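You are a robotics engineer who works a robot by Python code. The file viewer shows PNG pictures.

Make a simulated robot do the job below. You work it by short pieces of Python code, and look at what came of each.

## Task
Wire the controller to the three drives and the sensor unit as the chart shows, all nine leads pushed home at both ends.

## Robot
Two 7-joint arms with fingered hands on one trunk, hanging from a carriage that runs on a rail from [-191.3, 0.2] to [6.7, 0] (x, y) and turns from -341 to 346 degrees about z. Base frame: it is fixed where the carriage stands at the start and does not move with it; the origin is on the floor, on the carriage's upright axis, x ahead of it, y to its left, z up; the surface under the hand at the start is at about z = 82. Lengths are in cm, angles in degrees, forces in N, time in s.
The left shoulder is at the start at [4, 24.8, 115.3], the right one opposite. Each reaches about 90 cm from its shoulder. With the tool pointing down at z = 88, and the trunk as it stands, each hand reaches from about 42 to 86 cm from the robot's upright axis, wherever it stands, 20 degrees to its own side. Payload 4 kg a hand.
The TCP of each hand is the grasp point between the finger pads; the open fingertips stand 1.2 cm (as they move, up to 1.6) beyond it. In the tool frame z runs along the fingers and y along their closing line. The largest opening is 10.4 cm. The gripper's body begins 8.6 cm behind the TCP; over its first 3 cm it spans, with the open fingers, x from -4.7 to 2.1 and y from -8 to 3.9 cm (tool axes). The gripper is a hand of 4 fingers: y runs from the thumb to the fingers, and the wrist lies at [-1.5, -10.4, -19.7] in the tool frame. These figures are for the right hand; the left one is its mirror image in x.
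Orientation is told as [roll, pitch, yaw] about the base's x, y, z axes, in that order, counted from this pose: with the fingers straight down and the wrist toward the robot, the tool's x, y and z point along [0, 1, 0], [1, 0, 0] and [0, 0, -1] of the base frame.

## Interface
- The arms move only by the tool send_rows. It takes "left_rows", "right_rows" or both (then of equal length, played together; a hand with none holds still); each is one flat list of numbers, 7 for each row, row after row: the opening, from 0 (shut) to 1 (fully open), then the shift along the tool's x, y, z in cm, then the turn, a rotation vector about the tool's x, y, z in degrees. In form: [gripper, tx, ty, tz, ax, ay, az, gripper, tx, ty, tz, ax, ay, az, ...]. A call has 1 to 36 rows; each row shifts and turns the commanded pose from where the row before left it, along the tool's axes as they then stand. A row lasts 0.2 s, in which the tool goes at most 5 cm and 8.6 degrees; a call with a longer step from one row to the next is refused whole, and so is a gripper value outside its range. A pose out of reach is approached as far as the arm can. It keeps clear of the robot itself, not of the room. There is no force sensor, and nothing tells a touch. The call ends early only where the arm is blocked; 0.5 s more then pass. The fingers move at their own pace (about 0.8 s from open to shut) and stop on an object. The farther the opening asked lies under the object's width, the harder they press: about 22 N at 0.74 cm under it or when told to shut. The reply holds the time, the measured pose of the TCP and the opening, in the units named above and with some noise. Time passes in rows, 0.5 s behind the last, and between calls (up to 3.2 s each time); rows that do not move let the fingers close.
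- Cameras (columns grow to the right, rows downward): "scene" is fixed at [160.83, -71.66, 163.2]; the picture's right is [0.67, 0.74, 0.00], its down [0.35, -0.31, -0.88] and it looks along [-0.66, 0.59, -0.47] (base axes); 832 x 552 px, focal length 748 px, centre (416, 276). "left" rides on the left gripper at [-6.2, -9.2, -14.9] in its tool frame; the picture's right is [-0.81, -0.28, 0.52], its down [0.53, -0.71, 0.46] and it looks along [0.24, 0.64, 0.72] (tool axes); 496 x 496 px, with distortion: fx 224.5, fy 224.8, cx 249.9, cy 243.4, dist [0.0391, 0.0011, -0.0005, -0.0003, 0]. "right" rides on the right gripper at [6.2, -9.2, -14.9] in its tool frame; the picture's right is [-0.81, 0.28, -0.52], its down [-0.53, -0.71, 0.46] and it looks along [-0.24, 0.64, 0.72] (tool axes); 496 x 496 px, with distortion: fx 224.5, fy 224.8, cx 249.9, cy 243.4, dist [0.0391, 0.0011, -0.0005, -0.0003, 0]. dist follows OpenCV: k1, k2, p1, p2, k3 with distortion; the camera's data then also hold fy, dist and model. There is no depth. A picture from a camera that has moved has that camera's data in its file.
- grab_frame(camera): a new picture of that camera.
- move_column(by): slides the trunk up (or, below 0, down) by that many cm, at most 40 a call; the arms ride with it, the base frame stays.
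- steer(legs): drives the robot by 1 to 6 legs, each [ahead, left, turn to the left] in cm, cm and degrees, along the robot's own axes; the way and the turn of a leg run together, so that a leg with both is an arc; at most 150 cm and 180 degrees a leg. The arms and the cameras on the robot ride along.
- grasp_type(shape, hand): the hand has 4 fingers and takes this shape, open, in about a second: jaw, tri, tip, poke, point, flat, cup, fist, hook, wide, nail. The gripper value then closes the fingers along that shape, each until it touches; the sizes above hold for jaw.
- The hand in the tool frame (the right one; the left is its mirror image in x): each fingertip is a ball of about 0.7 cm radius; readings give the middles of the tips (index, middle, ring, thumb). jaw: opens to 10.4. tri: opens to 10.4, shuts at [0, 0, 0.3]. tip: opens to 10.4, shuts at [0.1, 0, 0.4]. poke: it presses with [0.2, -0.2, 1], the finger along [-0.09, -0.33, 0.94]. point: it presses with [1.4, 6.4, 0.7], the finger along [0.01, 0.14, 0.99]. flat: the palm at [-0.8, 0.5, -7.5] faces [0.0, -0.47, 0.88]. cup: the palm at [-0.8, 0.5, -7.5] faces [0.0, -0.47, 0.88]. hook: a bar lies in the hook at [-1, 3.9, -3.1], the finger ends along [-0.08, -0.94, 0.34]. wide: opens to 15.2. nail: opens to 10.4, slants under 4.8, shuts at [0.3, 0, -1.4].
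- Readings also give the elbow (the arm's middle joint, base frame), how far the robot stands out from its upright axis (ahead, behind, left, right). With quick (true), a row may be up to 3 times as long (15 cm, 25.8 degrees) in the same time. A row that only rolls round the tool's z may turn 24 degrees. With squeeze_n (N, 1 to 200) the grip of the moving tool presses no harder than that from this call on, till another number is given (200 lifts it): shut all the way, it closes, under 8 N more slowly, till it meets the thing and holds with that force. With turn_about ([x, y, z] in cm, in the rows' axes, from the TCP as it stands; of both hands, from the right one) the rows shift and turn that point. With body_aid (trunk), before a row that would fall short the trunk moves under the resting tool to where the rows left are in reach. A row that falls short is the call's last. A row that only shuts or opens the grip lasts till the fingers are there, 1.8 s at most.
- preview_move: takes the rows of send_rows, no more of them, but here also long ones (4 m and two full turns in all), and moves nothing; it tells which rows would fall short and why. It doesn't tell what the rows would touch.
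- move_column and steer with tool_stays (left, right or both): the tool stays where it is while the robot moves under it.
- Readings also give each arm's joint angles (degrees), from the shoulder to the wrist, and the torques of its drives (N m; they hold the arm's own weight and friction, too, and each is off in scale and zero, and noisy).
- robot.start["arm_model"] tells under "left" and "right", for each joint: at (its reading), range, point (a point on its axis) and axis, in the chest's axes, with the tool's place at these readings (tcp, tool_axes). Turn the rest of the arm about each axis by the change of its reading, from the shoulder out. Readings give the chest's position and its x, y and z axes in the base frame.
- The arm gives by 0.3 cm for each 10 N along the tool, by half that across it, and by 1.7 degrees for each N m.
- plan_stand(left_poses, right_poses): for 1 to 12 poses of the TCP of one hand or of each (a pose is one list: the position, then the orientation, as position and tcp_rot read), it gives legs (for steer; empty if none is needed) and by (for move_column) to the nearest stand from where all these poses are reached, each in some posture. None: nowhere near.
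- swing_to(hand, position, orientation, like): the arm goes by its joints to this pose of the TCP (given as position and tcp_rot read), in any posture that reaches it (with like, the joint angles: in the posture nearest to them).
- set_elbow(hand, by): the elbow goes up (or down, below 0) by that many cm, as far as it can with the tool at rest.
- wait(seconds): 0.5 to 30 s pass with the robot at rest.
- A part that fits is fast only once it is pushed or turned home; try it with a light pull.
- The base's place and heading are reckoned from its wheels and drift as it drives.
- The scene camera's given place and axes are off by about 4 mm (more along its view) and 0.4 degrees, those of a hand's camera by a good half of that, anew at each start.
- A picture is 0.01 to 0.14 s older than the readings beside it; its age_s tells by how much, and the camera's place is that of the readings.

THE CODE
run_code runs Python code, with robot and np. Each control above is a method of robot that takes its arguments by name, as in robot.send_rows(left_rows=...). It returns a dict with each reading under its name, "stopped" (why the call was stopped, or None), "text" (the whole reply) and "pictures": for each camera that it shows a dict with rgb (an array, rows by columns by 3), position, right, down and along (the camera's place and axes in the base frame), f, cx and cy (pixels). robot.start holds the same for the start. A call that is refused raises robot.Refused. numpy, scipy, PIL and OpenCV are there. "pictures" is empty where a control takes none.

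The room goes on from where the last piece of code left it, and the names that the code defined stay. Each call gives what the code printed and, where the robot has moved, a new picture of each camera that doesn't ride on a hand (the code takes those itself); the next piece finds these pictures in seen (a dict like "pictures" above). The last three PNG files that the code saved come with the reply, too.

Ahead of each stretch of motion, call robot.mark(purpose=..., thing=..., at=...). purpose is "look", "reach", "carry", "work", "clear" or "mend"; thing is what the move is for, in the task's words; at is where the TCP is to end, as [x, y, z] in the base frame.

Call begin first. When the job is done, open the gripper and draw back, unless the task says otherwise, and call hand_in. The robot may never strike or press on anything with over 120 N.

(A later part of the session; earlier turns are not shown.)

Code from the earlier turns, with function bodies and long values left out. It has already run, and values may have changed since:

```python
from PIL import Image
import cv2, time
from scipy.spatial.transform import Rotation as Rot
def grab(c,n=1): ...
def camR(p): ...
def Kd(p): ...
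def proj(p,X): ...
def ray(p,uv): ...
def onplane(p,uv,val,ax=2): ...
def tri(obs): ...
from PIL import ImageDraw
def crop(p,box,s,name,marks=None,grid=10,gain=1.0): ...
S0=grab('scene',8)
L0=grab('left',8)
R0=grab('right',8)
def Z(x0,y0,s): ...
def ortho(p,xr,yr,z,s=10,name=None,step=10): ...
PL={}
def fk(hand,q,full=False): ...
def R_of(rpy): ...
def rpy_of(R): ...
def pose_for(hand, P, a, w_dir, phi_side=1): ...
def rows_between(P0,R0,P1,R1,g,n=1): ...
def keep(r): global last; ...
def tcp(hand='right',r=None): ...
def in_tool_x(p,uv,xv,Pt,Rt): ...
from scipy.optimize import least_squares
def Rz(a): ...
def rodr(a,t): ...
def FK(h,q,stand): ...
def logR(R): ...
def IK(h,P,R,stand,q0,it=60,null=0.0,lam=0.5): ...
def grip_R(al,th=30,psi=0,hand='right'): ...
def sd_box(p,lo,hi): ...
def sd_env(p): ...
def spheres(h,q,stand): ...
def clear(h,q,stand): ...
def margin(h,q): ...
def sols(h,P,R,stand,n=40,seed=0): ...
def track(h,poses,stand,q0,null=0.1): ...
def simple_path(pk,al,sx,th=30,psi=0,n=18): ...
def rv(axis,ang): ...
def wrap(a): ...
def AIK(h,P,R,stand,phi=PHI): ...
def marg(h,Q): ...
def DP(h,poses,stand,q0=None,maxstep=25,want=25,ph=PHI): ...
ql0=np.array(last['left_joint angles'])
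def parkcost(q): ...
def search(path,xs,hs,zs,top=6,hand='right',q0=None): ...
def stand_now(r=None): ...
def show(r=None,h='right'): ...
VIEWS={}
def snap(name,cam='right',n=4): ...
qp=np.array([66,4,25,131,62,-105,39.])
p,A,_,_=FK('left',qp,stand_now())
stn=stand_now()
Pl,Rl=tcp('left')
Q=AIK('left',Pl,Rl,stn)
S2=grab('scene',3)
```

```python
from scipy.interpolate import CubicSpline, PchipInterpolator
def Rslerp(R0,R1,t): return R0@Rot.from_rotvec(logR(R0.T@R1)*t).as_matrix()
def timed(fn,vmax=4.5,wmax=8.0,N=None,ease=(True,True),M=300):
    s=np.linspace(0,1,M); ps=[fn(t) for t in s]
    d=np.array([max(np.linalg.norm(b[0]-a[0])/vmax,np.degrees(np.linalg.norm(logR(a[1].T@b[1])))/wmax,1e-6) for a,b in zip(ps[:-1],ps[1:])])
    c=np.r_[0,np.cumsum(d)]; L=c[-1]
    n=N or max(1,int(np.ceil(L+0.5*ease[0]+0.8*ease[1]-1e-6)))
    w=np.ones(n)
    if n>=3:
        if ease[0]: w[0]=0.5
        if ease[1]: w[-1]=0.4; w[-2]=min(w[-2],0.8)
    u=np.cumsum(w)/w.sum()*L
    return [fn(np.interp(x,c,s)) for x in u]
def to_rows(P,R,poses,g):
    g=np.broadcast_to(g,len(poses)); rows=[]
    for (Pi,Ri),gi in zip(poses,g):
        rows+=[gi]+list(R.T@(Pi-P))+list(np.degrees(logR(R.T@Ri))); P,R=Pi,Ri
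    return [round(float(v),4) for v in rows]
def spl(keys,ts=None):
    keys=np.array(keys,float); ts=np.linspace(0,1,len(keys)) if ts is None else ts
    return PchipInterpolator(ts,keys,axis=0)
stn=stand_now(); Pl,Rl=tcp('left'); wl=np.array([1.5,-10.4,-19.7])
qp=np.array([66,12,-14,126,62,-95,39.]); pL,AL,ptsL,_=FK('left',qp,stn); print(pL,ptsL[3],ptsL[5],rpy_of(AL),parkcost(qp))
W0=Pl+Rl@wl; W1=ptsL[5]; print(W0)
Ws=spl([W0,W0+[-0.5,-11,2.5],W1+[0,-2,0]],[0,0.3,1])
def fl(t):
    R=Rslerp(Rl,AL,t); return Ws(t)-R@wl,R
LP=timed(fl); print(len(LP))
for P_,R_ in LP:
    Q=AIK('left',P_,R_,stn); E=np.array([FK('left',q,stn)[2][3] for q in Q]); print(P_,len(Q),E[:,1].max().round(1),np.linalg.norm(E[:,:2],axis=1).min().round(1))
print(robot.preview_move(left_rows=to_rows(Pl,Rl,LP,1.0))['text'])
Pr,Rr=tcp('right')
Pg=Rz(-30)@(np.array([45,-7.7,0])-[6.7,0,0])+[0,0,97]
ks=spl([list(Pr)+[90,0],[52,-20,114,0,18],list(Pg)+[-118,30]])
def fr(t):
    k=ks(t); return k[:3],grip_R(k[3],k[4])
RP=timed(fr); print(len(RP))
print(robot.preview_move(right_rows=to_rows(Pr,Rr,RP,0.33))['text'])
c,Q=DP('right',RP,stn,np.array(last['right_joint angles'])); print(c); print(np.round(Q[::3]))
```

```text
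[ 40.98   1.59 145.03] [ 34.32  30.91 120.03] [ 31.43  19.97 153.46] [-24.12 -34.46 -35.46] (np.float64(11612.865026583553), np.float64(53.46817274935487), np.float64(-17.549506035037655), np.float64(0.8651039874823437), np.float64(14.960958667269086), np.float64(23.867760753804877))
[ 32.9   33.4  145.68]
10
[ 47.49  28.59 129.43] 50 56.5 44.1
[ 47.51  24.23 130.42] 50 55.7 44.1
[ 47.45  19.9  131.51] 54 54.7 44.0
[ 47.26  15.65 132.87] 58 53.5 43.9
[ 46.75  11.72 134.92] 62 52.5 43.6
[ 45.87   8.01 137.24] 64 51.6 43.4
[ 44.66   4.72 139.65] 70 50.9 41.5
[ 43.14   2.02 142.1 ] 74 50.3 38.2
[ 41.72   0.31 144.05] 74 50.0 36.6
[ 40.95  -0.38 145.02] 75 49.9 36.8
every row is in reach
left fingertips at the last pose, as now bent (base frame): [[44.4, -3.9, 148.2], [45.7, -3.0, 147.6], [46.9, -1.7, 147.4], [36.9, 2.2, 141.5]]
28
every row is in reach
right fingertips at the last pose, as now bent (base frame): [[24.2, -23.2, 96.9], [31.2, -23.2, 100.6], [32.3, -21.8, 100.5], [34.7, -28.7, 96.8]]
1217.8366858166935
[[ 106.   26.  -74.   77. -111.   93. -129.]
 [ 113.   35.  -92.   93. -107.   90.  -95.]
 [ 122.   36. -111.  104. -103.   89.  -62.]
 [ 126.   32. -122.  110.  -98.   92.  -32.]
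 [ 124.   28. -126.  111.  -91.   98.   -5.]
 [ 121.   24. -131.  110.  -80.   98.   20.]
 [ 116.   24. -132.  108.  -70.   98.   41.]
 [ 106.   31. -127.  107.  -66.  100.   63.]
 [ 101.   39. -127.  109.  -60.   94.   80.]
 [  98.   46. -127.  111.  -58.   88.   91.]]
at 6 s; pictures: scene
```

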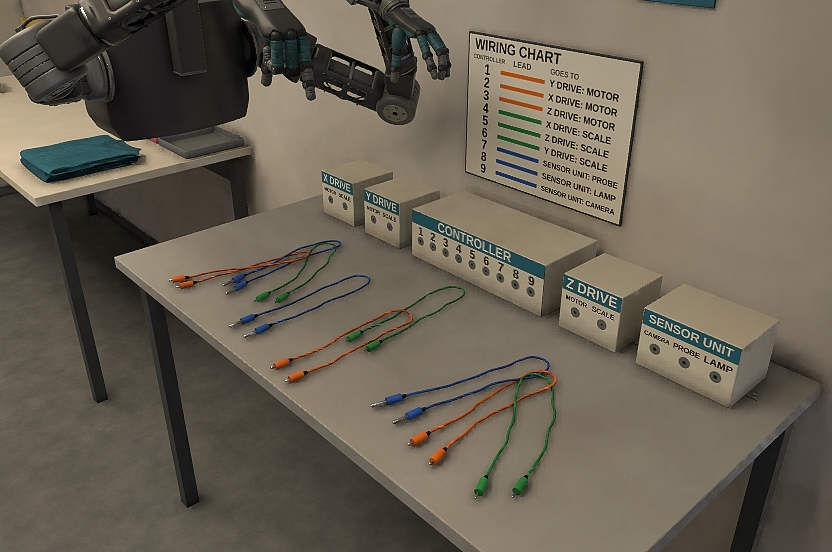

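```python
qp=np.array([72,12,-12,122,62,-55,39.]); pL,AL,ptsL,_=FK('left',qp,stn); print(pL,ptsL[3],ptsL[5],rpy_of(AL))
W1=ptsL[5]
Ws=spl([W0,W0+[-0.5,-11.5,2.0],W1+[0,-1,0]],[0,0.3,1])
def fl(t):
    R=Rslerp(Rl,AL,t**1.5); return Ws(t)-R@wl,R
LP=timed(fl,vmax=4.8,ease=(False,True)); print(len(LP))
lr=to_rows(Pl,Rl,LP,1.0); lr+=[1.0,0,0,0,0,0,0]*(len(RP)-len(LP))
rr=to_rows(Pr,Rr,RP,np.linspace(1,0.33,len(RP)))
pv=robot.preview_move(left_rows=lr,right_rows=rr)['text']; print(pv)
for P_,R_ in LP[:6]:
    Q=AIK('left',P_,R_,stn); E=np.array([FK('left',q,stn)[2][3] for q in Q]); print(P_,E[:,1].max().round(1))
if 'short' not in pv:
    robot.mark(purpose='reach',thing='blue lead',at=[43.8,-7.7,83.2])
    r=keep(robot.send_rows(left_rows=lr,right_rows=rr)); show(); show(h='left'); print(last['stands out'], RP[-1][0], rpy_of(RP[-1][1]))
```

```text
[ 37.08   0.9  164.  ] [ 35.21  31.01 123.29] [ 31.12  21.28 156.96] [-58.94 -71.27 -17.38]
14
every row is in reach
left fingertips at the last pose, as now bent (base frame): [[38.3, -1.2, 169.5], [39.9, -0.9, 169.2], [41.5, -0.1, 168.8], [35.2, 0.2, 158.3]]
right fingertips at the last pose, as now bent (base frame): [[24.2, -23.2, 96.9], [31.2, -23.2, 100.6], [32.3, -21.8, 100.5], [34.7, -28.7, 96.8]]
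[ 47.59  26.14 129.72] 56.0
[ 47.89  21.58 130.81] 54.8
[ 48.24  17.18 132.39] 53.5
[ 48.56  13.72 134.92] 52.8
[ 48.58  11.07 137.78] 52.5
[ 48.27   8.66 140.82] 52.2
t 12.2 stop None P [29.2, -25.67, 96.94] rpy [30.1, -0.1, 151.8] w 3.45 
 q [99.0, 46.7, -126.9, 111.7, -57.4, 88.4, 91.6] elbow [27.99, -46.85, 131.52] base [-0.13, 0.09, 0.1] chest [0.03, -0.04, 129.39] 
 tips [-0.08, 2.3, 0.45] [0.01, -2.53, 0.35] tq [12.27, -1.17, 5.8, -0.17, 0.69, 0.46, 0.09]
t 12.2 stop None P [36.88, -0.18, 164.01] rpy [-58.1, -71.1, -18.3] w 10.38 
 q [74.8, 14.2, -15.1, 120.6, 61.7, -52.5, 41.7] elbow [35.27, 31.94, 124.09] base [-0.13, 0.09, 0.1] chest [0.03, -0.04, 129.39] 
 tips [-0.63, 5.85, 0.31] [0.0, -5.93, 0.2] tq [15.23, 0.21, 3.62, -0.56, -0.47, 0.78, 0.15]
[50.1, 9.4, 38.6, 54.8] [ 29.32 -25.82  97.  ] [ 30.  -0. 152.]
at 12 s; pictures: scene
```

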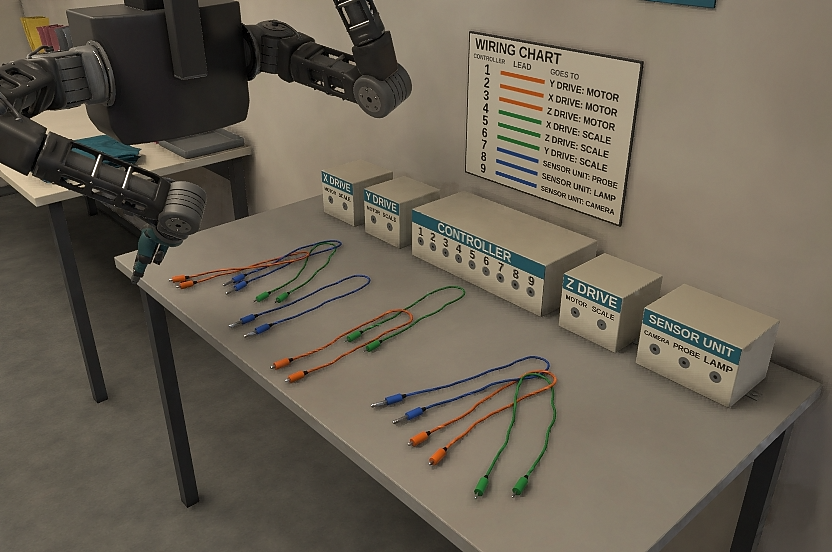

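```python
snap('Rb')
robot.mark(purpose='reach',thing='blue lead',at=[45,-7.7,97])
r=keep(robot.steer(legs=[[6.8,0,0],[0,0,30]])); show(); print(last['stands out'],last['chest axes'])
p=snap('Rc'); crop(p,(0,0,496,496),2.5,'a.png',grid=20); crop(VIEWS['Rb'],(0,0,496,496),2,'b.png',grid=20); crop(VIEWS['Ra'],(0,0,496,496),2,'c.png',grid=20)
```

```text
t 14.8 stop None P [44.7, -7.55, 96.98] rpy [30.1, -0.1, -177.7] w 3.52 
 q [99.0, 46.7, -126.9, 111.7, -57.4, 88.4, 91.5] elbow [54.15, -26.36, 131.49] base [6.61, 0.07, 30.2] chest [6.33, -0.04, 129.4] 
 tips [-0.08, 2.3, 0.45] [0.01, -2.53, 0.35] tq [12.94, -0.4, 5.89, 0.05, 0.57, 0.36, 0.02]
[50.1, 9.4, 38.6, 54.8] [[0.8638, 0.5038, 0.0], [-0.5038, 0.8638, -0.0002], [-0.0001, 0.0002, 1.0]]
at 15 s; pictures: scene, a.png, b.png, c.png
```

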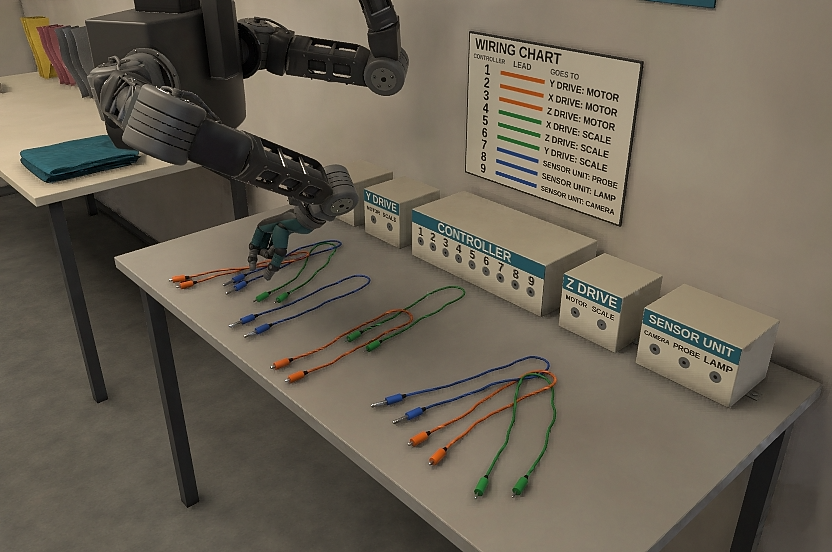

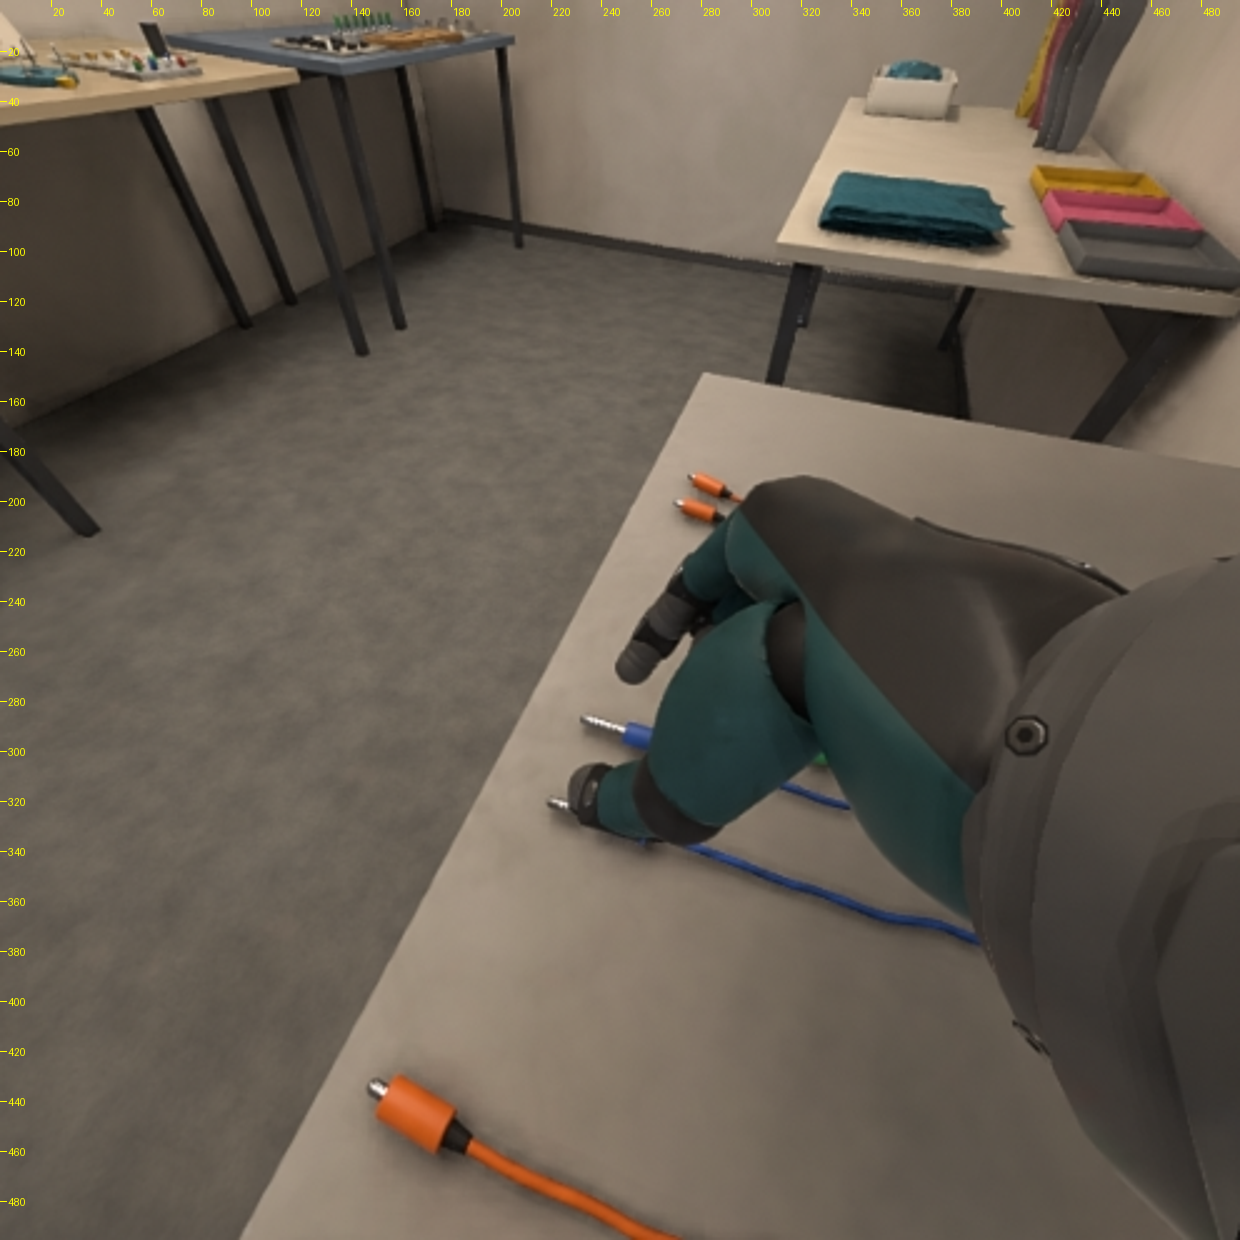

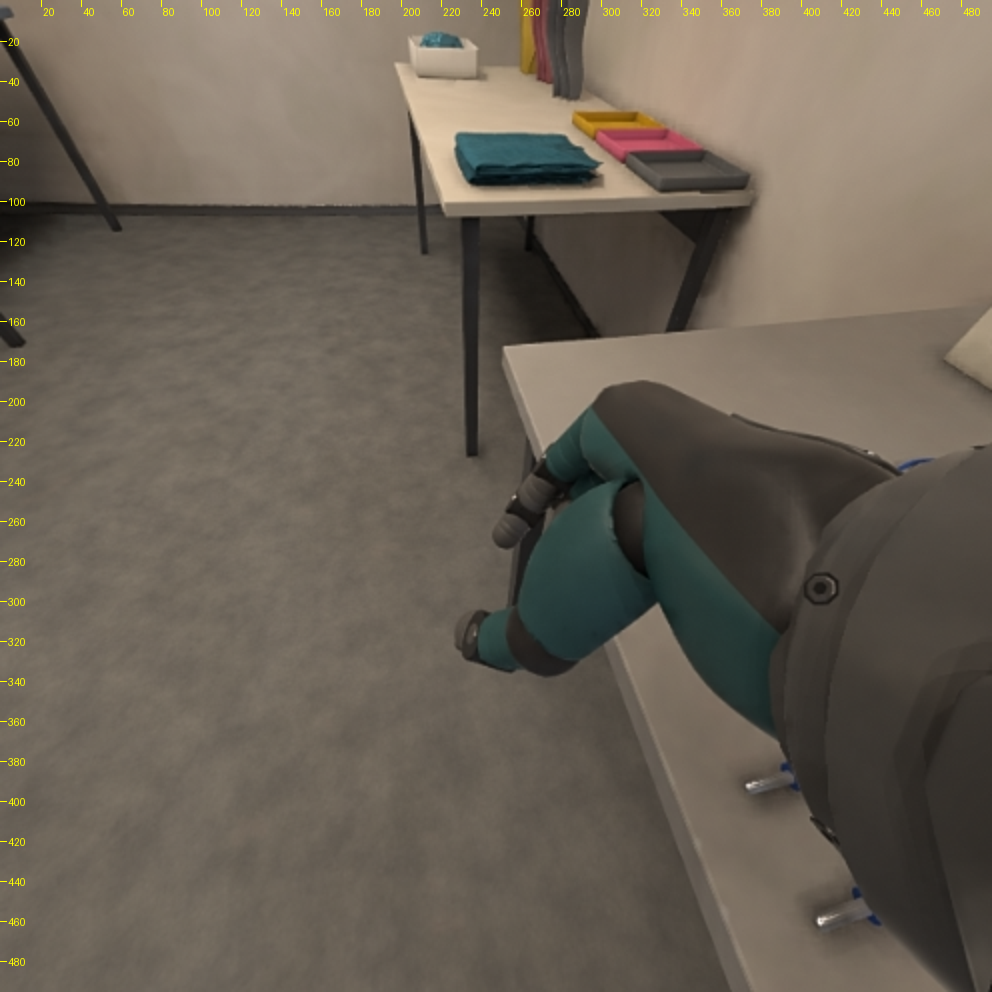

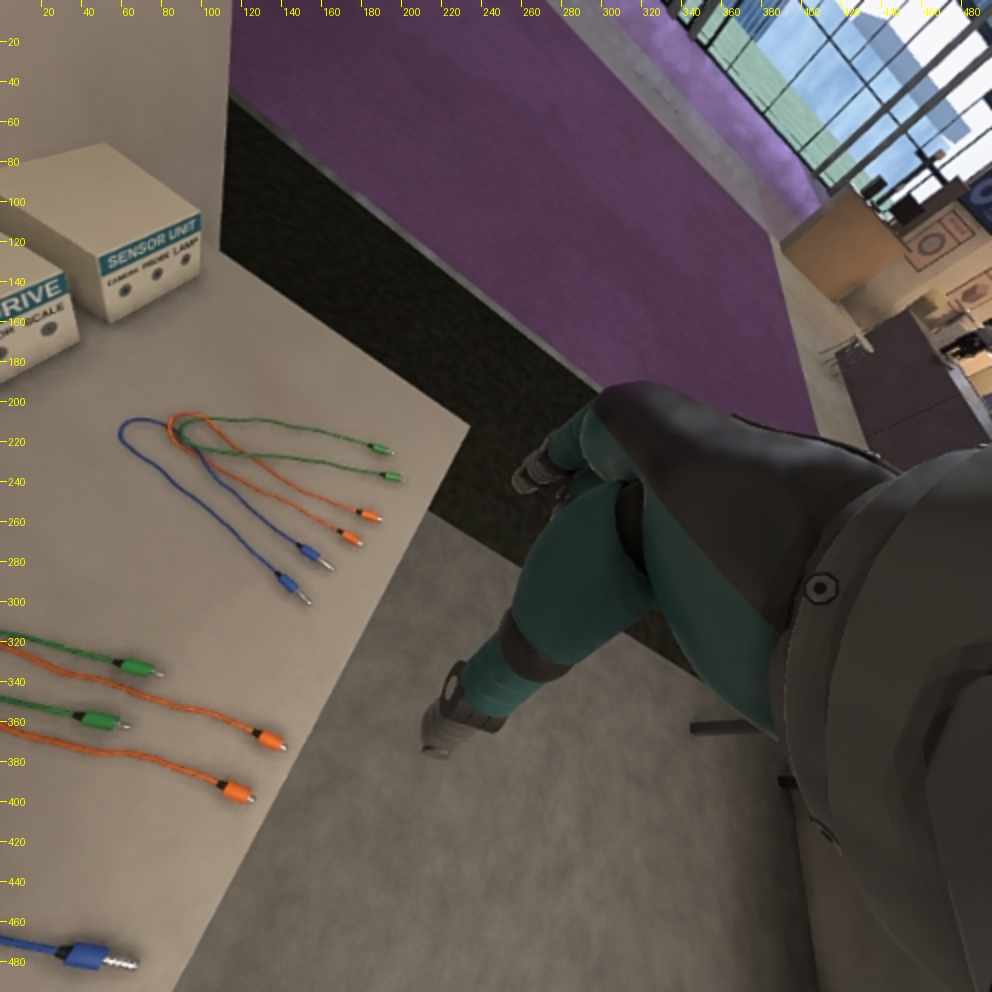

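```python
def sheet(items,name,cols=3,gain=1.0):
    ims=[crop(*it[:3],None,marks=(it[3] if len(it)>3 else None),grid=(it[4] if len(it)>4 else 10),gain=gain) for it in items]
    w=max(i.width for i in ims);h=max(i.height for i in ims); rows=(len(ims)+cols-1)//cols
    out=Image.new('RGB',(w*cols,h*rows))
    for k,i in enumerate(ims): out.paste(i,((k%cols)*w,(k//cols)*h))
    out.save(name); return out
Ra,Rb,Rc=VIEWS['Ra'],VIEWS['Rb'],VIEWS['Rc']
def around(p,X,h=20,s=10,marks=True):
    X=np.atleast_2d(X); uv=proj(p,X); c=np.round(uv.mean(0)); return (p,(c[0]-h,c[1]-h,c[0]+h,c[1]+h),s,uv if marks else None)
def PP(k,z=82.9): return np.r_[PL[k][0][:2],z]
sheet([around(Rc,[PP('O1a'),PP('O1b')]),around(Rc,PP('O2a'),25,8),around(Rc,PP('B2a')),around(Rc,[-9.8,-16.7,82.1]),around(Rb,[-9.8,-16.7,82.1]),around(S0,[-9.8,-16.7,82.1]),around(Rc,PP('B2b')),around(Ra,PP('B2b'),25,8),around(Ra,[126.6,-16.1,82.3]),around(R0,[126.6,-16.1,82.3]),around(L0,[126.6,-16.1,82.3]),around(S0,[127.3,58.3,82])],'a.png',4)
crop(Ra,(0,60,130,200),9,'b.png')
```

```text
at 15 s; pictures: a.png, b.png
```

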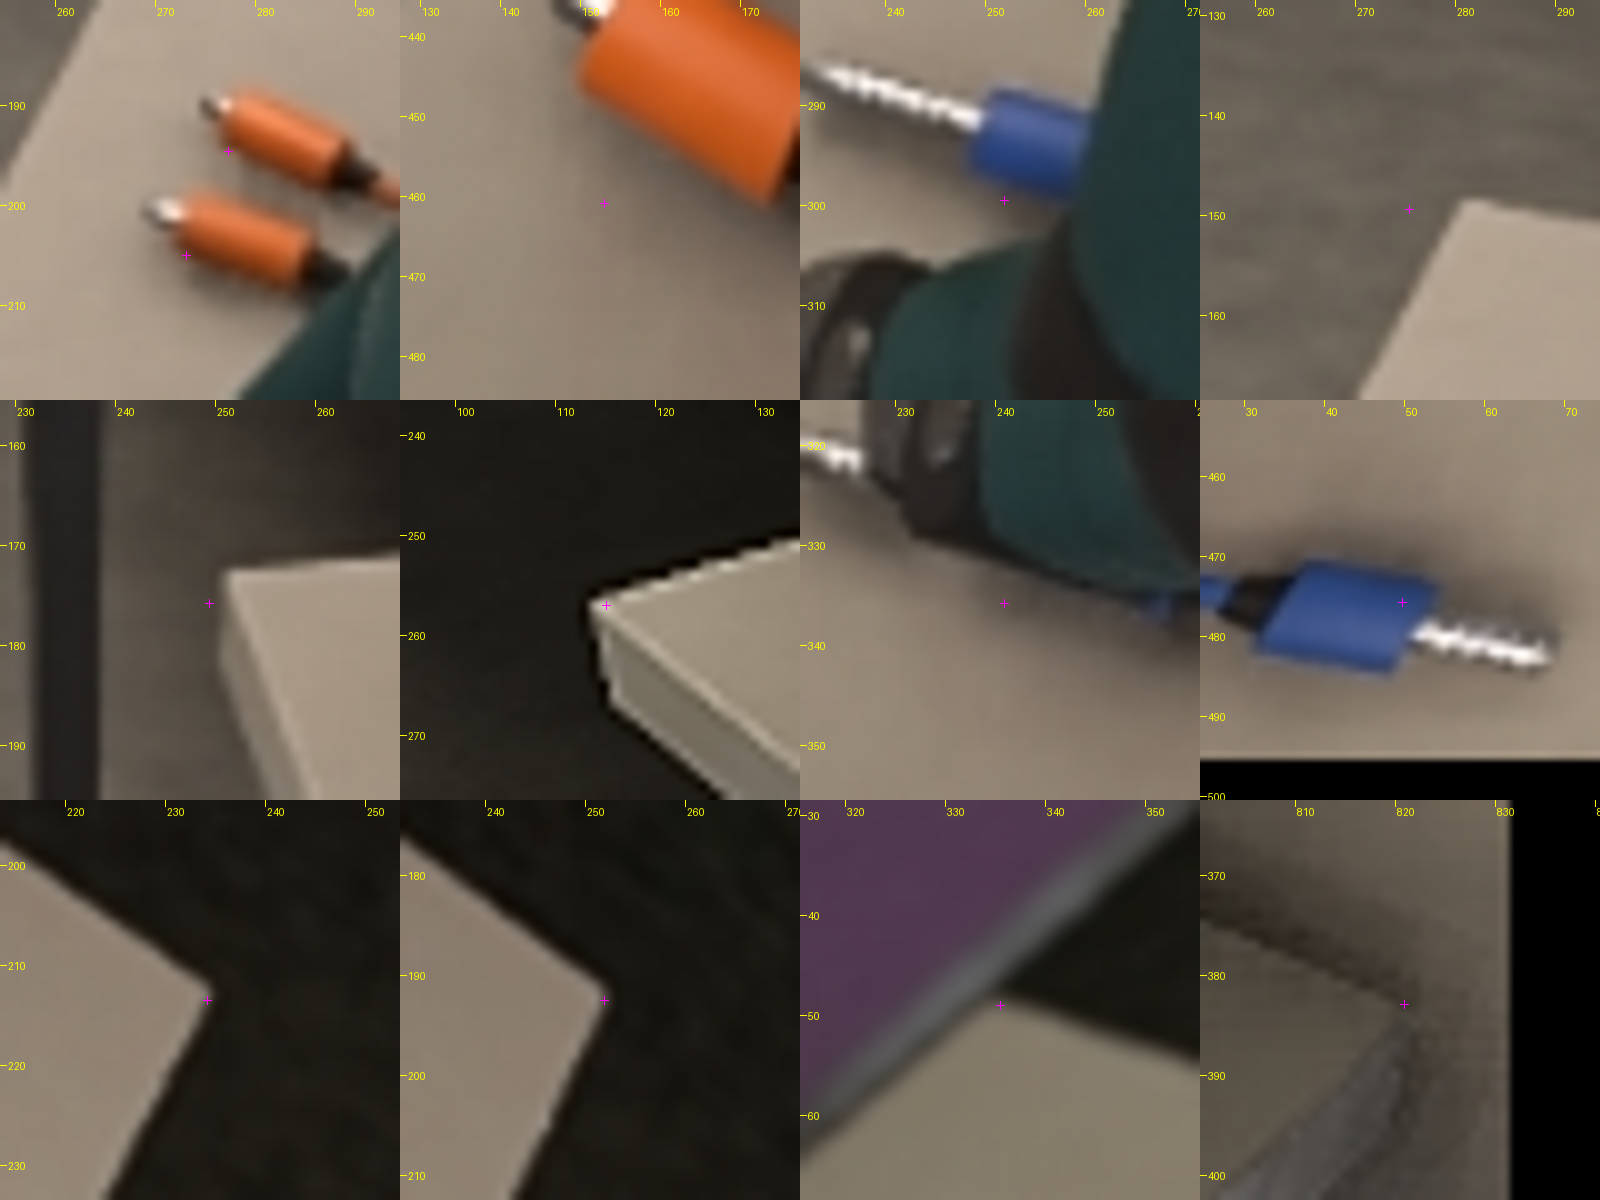

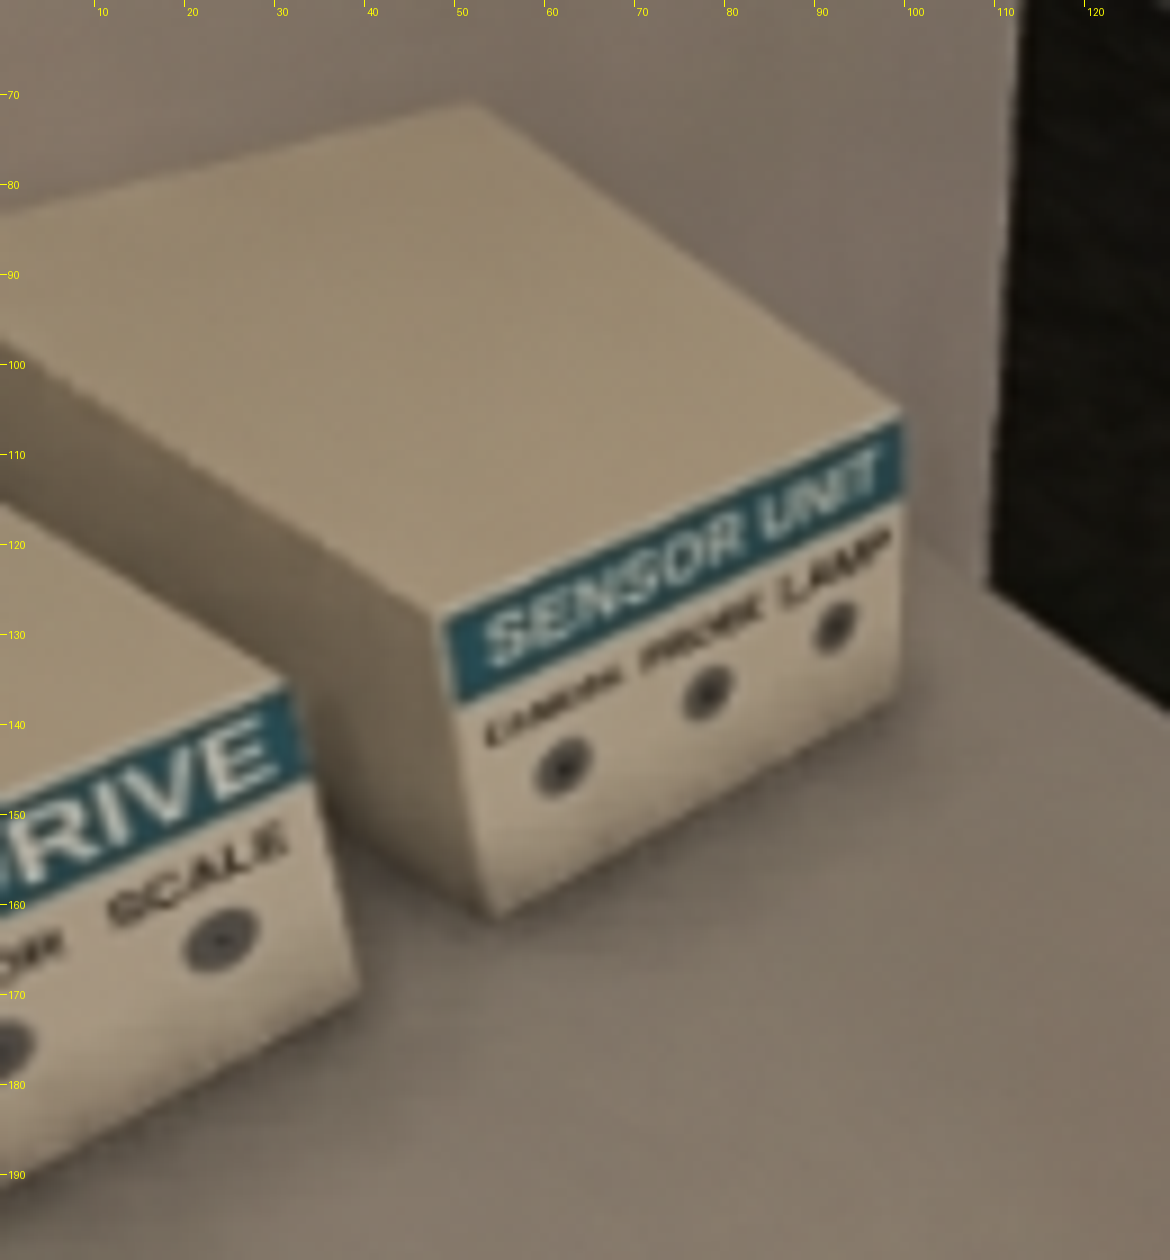

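```python
from scipy.special import ndtr
from scipy.spatial import ConvexHull
def fproj(p,X):
    Xc=(np.atleast_2d(X)-p['position'])@p['R']; n=Xc[:,:2]/Xc[:,2:]
    if 'dist' in p:
        d=p['dist']; r2=(n**2).sum(1); f=1+d[0]*r2+d[1]*r2**2
        n=np.c_[n[:,0]*f+2*d[2]*n[:,0]*n[:,1]+d[3]*(r2+2*n[:,0]**2), n[:,1]*f+d[2]*(r2+2*n[:,1]**2)+2*d[3]*n[:,0]*n[:,1]]
    return n*[p['f'],p.get('fy',p['f'])]+[p['cx'],p['cy']]
def withpose(p,pos,R):
    q=dict(p); q['position']=np.array(pos,float); q['R']=R; q['right'],q['down'],q['along']=R.T; return q
ANG=np.linspace(0,2*np.pi,28,endpoint=False)
def circ(c,a,r):
    u=np.cross(a,[0.013,0.021,1.]); u/=np.linalg.norm(u); v=np.cross(a,u)
    return c+r*(np.outer(np.cos(ANG),u)+np.outer(np.sin(ANG),v))
def sdhull(pts,G):
    E=ConvexHull(pts,qhull_options='QJ').equations; return (G@E[:,:2].T+E[:,2]).max(1)
DIM={'B':dict(R=0.72,L=3.0,r=0.3175,l=3.0),'O':dict(R=0.75,L=3.0,r=0.275,l=0.95),'G':dict(R=0.72,L=3.0,r=0.175,l=1.4)}
def hat(t,n):
    k=np.linspace(-1,1,n); return np.maximum(0,1-abs(np.clip(t,-1,1)[:,None]-k)*(n-1)/2)
def plug_parts(F,a,D):
    r,l=D['r'],D['l']
    return dict(body=np.vstack([circ(F,a,D['R']),circ(F-a*D['L'],a,D['R'])]),face=circ(F,a,D['R']),
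      pin=np.vstack([circ(F,a,r),circ(F+a*(l-r),a,r),circ(F+a*(l-r*0.5),a,r*0.866),circ(F+a*(l-r*0.134),a,r*0.5),circ(F+a*l,a,r*0.05)]),
      boot=np.vstack([circ(F-a*D['L'],a,0.5),circ(F-a*(D['L']+0.9),a,0.27)]),cord=np.vstack([circ(F-a*(D['L']+0.8),a,0.21),circ(F-a*(D['L']+2.5),a,0.21)]),back=circ(F-a*D['L'],a,D['R']))
def plug_basis(p,F,a,D,G,sig,bg=None):
    pr={k:fproj(p,v) for k,v in plug_parts(F,a,D).items()}
    sd={k:sdhull(v,G) for k,v in pr.items()}; c={k:ndtr(-v/sig) for k,v in sd.items()}
    e=fproj(p,[F-a*D['L'],F,F+a*D['l']]); d=e[1]-e[0]; d/=np.linalg.norm(d); n=np.array([-d[1],d[0]])
    t=(G-e[1])@n; tb=t/abs((pr['face']-e[1])@n).max(); tp=t/abs((pr['pin']-e[1])@n).max()
    gn=(G-G.mean(0))/G.std(0); sa=np.maximum(np.minimum(sd['body'],sd['pin']),0)
    fall=np.exp(-sa/4.)
    B=np.c_[np.ones(len(G)),gn,fall,fall*np.clip(tb,-1,1),np.exp(-np.maximum(sd['body'],0)/4.)] if bg is None else bg
    def over(B,cov,basis): return np.c_[B*(1-cov)[:,None],basis*cov[:,None]]
    one=np.ones((len(G),1)); front=(p['position']-F)@a>0; rear=(p['position']-(F-a*D['L']))@a<0
    if not front: B=over(B,c['pin'],hat(tp,4))
    if not rear: B=over(over(B,c['cord'],one),c['boot'],one)
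    B=over(B,c['body'],hat(tb,5))
    if front: B=over(over(B,c['face'],one),c['pin'],hat(tp,4))
    if rear: B=over(over(over(B,c['back'],one),c['cord'],one),c['boot'],one)
    return B,sd
def roi(p,F,a,D,m=3.0,ign=None):
    pts=fproj(p,np.vstack([v for k,v in plug_parts(F,a,D).items() if k in('body','pin')]))
    lo=np.maximum(np.floor(pts.min(0)-m-1),0).astype(int); hi=np.minimum(np.ceil(pts.max(0)+m+2),p['rgb'].shape[1::-1]).astype(int)
    X,Y=np.meshgrid(np.arange(lo[0],hi[0]),np.arange(lo[1],hi[1])); G=np.c_[X.ravel(),Y.ravel()].astype(float)
    if len(G)==0: return G,G
    pp=plug_parts(F,a,D); k=np.minimum(sdhull(fproj(p,pp['body']),G),sdhull(fproj(p,pp['pin']),G))<m
    if ign is not None: k&=~ign(G)
    G=G[k]; return G,p['flt'][G[:,1].astype(int),G[:,0].astype(int)]
def varpro(B,I,w=None):
    if w is not None: B=B*w[:,None]; I=I*w[:,None]
    c=np.linalg.solve(B.T@B+1e-4*np.eye(B.shape[1]),B.T@I); return I-B@c
MIX=np.array([[.3,.59,.11],[1,-1,0],[0.5,0.5,-1]]).T
SIG={'scene':0.6,'right':0.65,'left':1.1}
def dirv(al,el=0): al,el=np.radians([al,el]); return np.array([np.cos(al)*np.cos(el),np.sin(al)*np.cos(el),np.sin(el)])
def fit_table_plug(p,kind,C,al,z,ign=None,ms=(5,3,2.5),D=None):
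    D=D or DIM[kind]; x=np.array([C[0],C[1],al],float); sg=SIG[p['cam']]
    def fa(x): a=dirv(x[2]); return np.r_[x[:2],z]+a*D['L']/2,a
    for m,sm in zip(ms,(2,1,1)[-len(ms):]):
        G,I=roi(p,*fa(x),D,m,ign); I=I@MIX; x0=x.copy()
        r=least_squares(lambda y:varpro(plug_basis(p,*fa(x0+(y-1)*[1,1,20]),D,G,sg*sm)[0],I).ravel(),np.ones(3),diff_step=5e-3,max_nfev=15,loss='soft_l1',f_scale=6)
        x=x0+(r.x-1)*[1,1,20]
    return np.r_[x[:2],z],x[2],np.sqrt((r.fun**2).mean())
def outline(im,p,F,a,D,box,s,col='cyan'):
    d=ImageDraw.Draw(im)
    for k,v in plug_parts(F,a,D).items():
        if k in('body','pin','face'):
            q=fproj(p,v); q=q[ConvexHull(q,qhull_options='QJ').vertices]; q=(q-np.array(box[:2],int)+.5)*s
            d.line([tuple(t) for t in np.vstack([q,q[:1]])],fill=col)
def plugview(p,F,a,D,h=22,s=9,gain=1.0):
    c=np.round(fproj(p,F-a*0.7)[0]); box=(c[0]-h,c[1]-h,c[0]+h,c[1]+h); im=crop(p,box,s,None,gain=gain); outline(im,p,F,a,D,box,s); return im
def tile(ims,name,cols=4):
    w=max(i.width for i in ims);h=max(i.height for i in ims); out=Image.new('RGB',(w*cols,h*((len(ims)+cols-1)//cols)))
    for k,i in enumerate(ims): out.paste(i,((k%cols)*w,(k//cols)*h))
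    out.save(name)
S0['cam']='scene'; L0['cam']='left'; VIEWS['S0']=S0; VIEWS['L0']=L0
for v in VIEWS.values(): v['R']=camR(v)
def colorseed(p,kind,uv,h=14):
    x0,y0=int(uv[0])-h,int(uv[1])-h; x0=max(x0,0);y0=max(y0,0); I=p['flt'][y0:y0+2*h,x0:x0+2*h]; r,g,b=np.moveaxis(I,2,0); s=r+g+b+1
    m={'B':(b-r)/s>0.08,'O':(r-g)/s>0.18,'G':(g-r)/s>0.12}[kind].astype(np.uint8)
    dt=cv2.distanceTransform(m,cv2.DIST_L2,5); dt=cv2.GaussianBlur(dt,(0,0),1.5)
    n,lab,stt,cen=cv2.connectedComponentsWithStats((dt>0.6*dt.max()).astype(np.uint8))
    cen=cen[1:]+[x0,y0]; return cen[np.argmin(np.linalg.norm(cen-uv,axis=1))]
vis={'S0':list(PL),'R0':['G2a','G2b','O2a','O2b','B3a','B3b','O3a','O3b','G3a','G3b'],'Ra':['B2b','G2a','G2b','O2a','O2b','B3a','B3b','O3a','O3b','G3a','G3b'],'L0':['G2a','G2b','B3a','B3b','O3a','O3b','G3a','G3b'],'Rc':['O1a','O1b','O2a']}
seedRc={'O1a':(283,193.5),'O1b':(279,203.5),'O2a':(166,445)}
OBS=[]; ims=[]; t0=time.time()
for vn,ks in vis.items():
    p=VIEWS[vn]
    for k in ks:
        uv=fproj(p,PP(k))[0]
        if vn=='Rc': uv=seedRc[k]
        elif vn!='S0': uv=colorseed(p,k[0],uv)
        C,al,e=fit_table_plug(p,k[0],onplane(p,uv,82.9)[0],PL[k][1],82.9)
        OBS.append((vn,k,fproj(p,C)[0],0.25)); print(vn,k,C,'%.1f %.1f'%(al,e))
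        if len(OBS)%2 or vn=='Rc': ims.append(plugview(p,C+dirv(al)*1.5,dirv(al),DIM[k[0]],22,6))
tile(ims,'a.png',7); print(time.time()-t0)
```

```text
S0 O1a [ 12.29 -10.86  82.9 ] -116.2 12.3
S0 O1b [ 15.92 -11.03  82.9 ] -98.2 10.9
S0 B1a [21.05 -0.93 82.9 ] -82.7 10.3
S0 B1b [24.45 -2.52 82.9 ] -74.1 10.3
S0 G1a [32.53 -1.58 82.9 ] -75.2 6.7
S0 G1b [35.54  1.68 82.9 ] -70.7 7.9
S0 B2a [38.65 -8.79 82.9 ] -85.4 10.5
S0 B2b [43.79 -8.58 82.9 ] -88.4 9.9
S0 O2a [ 56.99 -12.42  82.9 ] -92.8 10.0
S0 O2b [ 62.29 -12.71  82.9 ] -93.0 8.6
S0 G2a [58.04  3.6  82.9 ] -87.0 10.7
S0 G2b [63.4   4.28 82.9 ] -89.9 11.8
S0 B3a [79.44 -3.79 82.9 ] -106.1 10.1
S0 B3b [84.8  -3.88 82.9 ] -96.6 10.1
S0 O3a [90.23 -7.64 82.9 ] -90.6 9.4
S0 O3b [95.45 -8.35 82.9 ] -76.0 10.0
S0 G3a [104.57  -7.83  82.9 ] -64.8 8.9
S0 G3b [108.41  -3.44  82.9 ] -71.8 9.1
R0 G2a [58.1   4.21 82.9 ] -84.4 5.1
R0 G2b [63.4   4.82 82.9 ] -84.0 4.6
R0 O2a [ 56.48 -11.58  82.9 ] -93.5 8.2
R0 O2b [ 61.83 -11.92  82.9 ] -93.9 7.4
R0 B3a [79.   -3.36 82.9 ] -105.3 5.7
R0 B3b [84.33 -3.44 82.9 ] -97.0 6.2
R0 O3a [89.71 -7.03 82.9 ] -90.2 6.3
R0 O3b [89.78 -7.04 82.9 ] -89.3 6.4
R0 G3a [104.1   -7.59  82.9 ] -63.8 3.9
R0 G3b [107.86  -3.21  82.9 ] -72.9 3.9
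Ra B2b [43.48 -7.3  82.9 ] -88.3 7.8
Ra G2a [58.25  4.4  82.9 ] -84.5 4.6
Ra G2b [63.55  4.97 82.9 ] -84.2 4.4
Ra O2a [ 56.63 -11.4   82.9 ] -93.6 7.2
Ra O2b [ 61.99 -11.76  82.9 ] -94.2 7.1
Ra B3a [79.17 -3.28 82.9 ] -105.8 5.2
Ra B3b [84.52 -3.34 82.9 ] -97.6 5.1
Ra O3a [89.97 -6.91 82.9 ] -89.8 5.9
Ra O3b [95.11 -7.62 82.9 ] -75.7 5.0
Ra G3a [108.21  -3.03  82.9 ] -69.9 3.9
Ra G3b [108.05  -2.99  82.9 ] -73.5 4.2
L0 G2a [57.52  4.3  82.9 ] -82.3 3.8
L0 G2b [62.88  4.91 82.9 ] -82.2 4.2
L0 B3a [78.67 -3.18 82.9 ] -105.4 4.6
L0 B3b [84.09 -3.26 82.9 ] -95.5 4.4
L0 O3a [89.55 -7.11 82.9 ] -88.1 4.5
L0 O3b [94.82 -7.84 82.9 ] -75.2 4.5
L0 G3a [104.06  -7.58  82.9 ] -62.8 3.5
L0 G3b [107.91  -3.07  82.9 ] -68.7 3.3
Rc O1a [11.56 -9.65 82.9 ] -113.0 8.2
Rc O1b [15.4  -9.66 82.9 ] -101.7 9.2
Rc O2a [ 55.71 -11.58  82.9 ] -94.2 13.0
50.49349761009216
at 15 s; pictures: a.png
```

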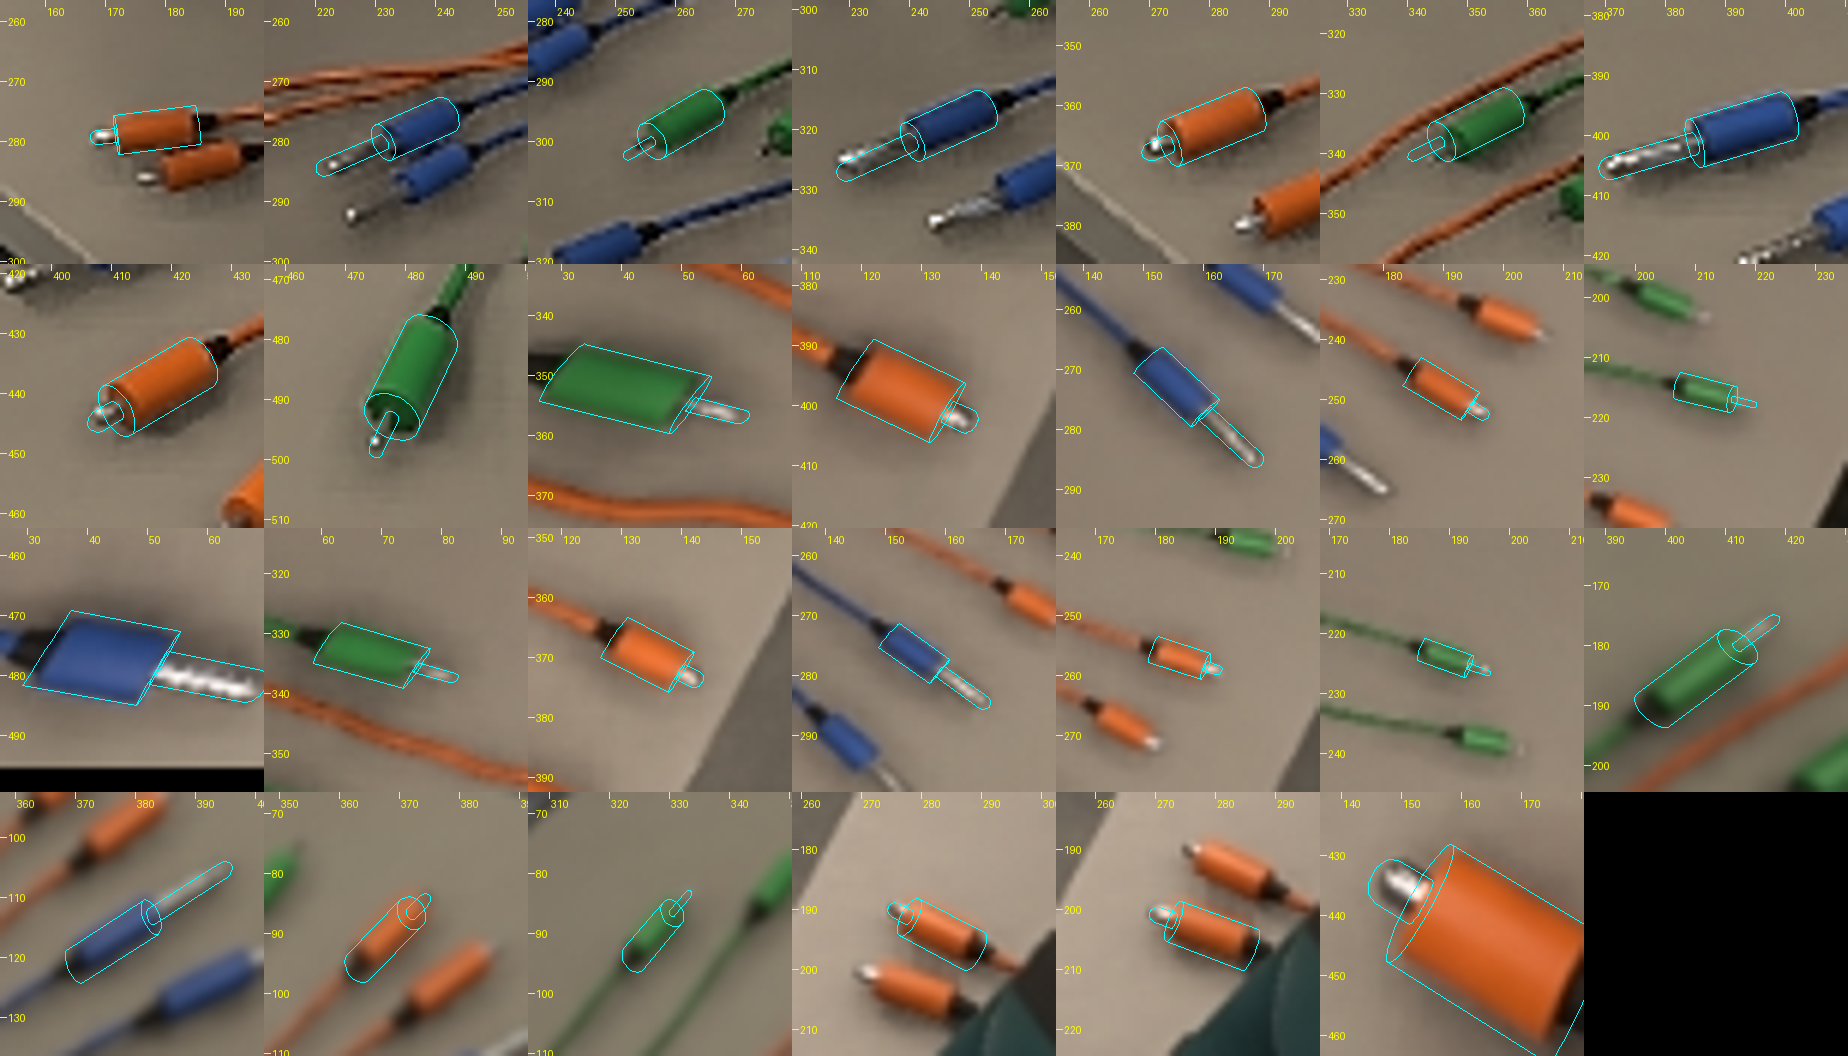

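```python
def fit_dims(p,kind,C,al,z):
    x=np.array([C[0],C[1],al,0.67,2.75,DIM[kind]['r'],DIM[kind]['l'],SIG[p['cam']]]); sc_=np.array([1,1,20,.5,1,.5,1,1])
    def fa(x): a=dirv(x[2]); return np.r_[x[:2],z]+a*x[4]/2,a,dict(R=x[3],L=x[4],r=x[5],l=x[6])
    for it in range(2):
        G,I=roi(p,*fa(x),3.5); I=I@MIX; x0=x.copy()
        def f(y):
            xx=x0+(y-1)*sc_; return varpro(plug_basis(p,*fa(xx),G,xx[7])[0],I).ravel()
        r=least_squares(f,np.ones(8),diff_step=5e-3,max_nfev=20,loss='soft_l1',f_scale=6); x=x0+(r.x-1)*sc_
    return x,np.sqrt((r.fun**2).mean()),fa(x)
ims=[]
for vn,k in [('R0','G2a'),('R0','G2b'),('S0','G3a'),('S0','G3b'),('R0','O2a'),('R0','O2b'),('Rc','O2a'),('S0','O3a'),('Ra','B2b'),('R0','B3a'),('S0','B3a'),('S0','B3b')]:
    uv=[o[2] for o in OBS if o[0]==vn and o[1]==k][0]; p=VIEWS[vn]
    x,e,fad=fit_dims(p,k[0],onplane(p,uv,82.8)[0],PL[k][1],82.8); print(vn,k,x,'%.1f'%e); ims.append(plugview(p,*fad,24,8))
tile(ims,'a.png',4)
```

```text
R0 G2a [ 58.12   4.25 -84.29   0.77   2.88   0.22   1.12   1.1 ] 4.0
R0 G2b [ 63.4    4.89 -84.14   0.72   2.82   0.2    1.31   0.93] 3.4
S0 G3a [104.45  -7.71 -65.33   0.66   2.77   0.1    1.33   0.32] 6.7
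S0 G3b [108.27  -3.27 -73.     0.67   2.77   0.1    1.48   0.25] 6.9
R0 O2a [ 56.47 -11.56 -93.81   0.8    2.84   0.23   0.61   1.17] 4.1
R0 O2b [ 61.82 -11.92 -94.2    0.73   2.83   0.25   0.56   0.97] 3.8
Rc O2a [ 55.7  -11.58 -93.82   0.68   2.8    0.26   0.76   1.28] 5.3
S0 O3a [ 90.12  -7.44 -91.32   0.7    2.73   0.05   0.61   0.69] 8.6
Ra B2b [ 43.43  -7.35 -87.93   0.66   2.74   0.3    2.81   0.86] 5.7
R0 B3a [  78.95   -3.4  -106.4     0.91    2.93    0.44    2.39    1.1 ] 4.3
S0 B3a [  79.29   -3.6  -106.51    0.64    2.75    0.16  105.47    0.56] 8.6
S0 B3b [ 84.66  -3.62 -96.89   0.64   2.7    0.25   2.95   0.61] 8.8
at 15 s; pictures: a.png
```

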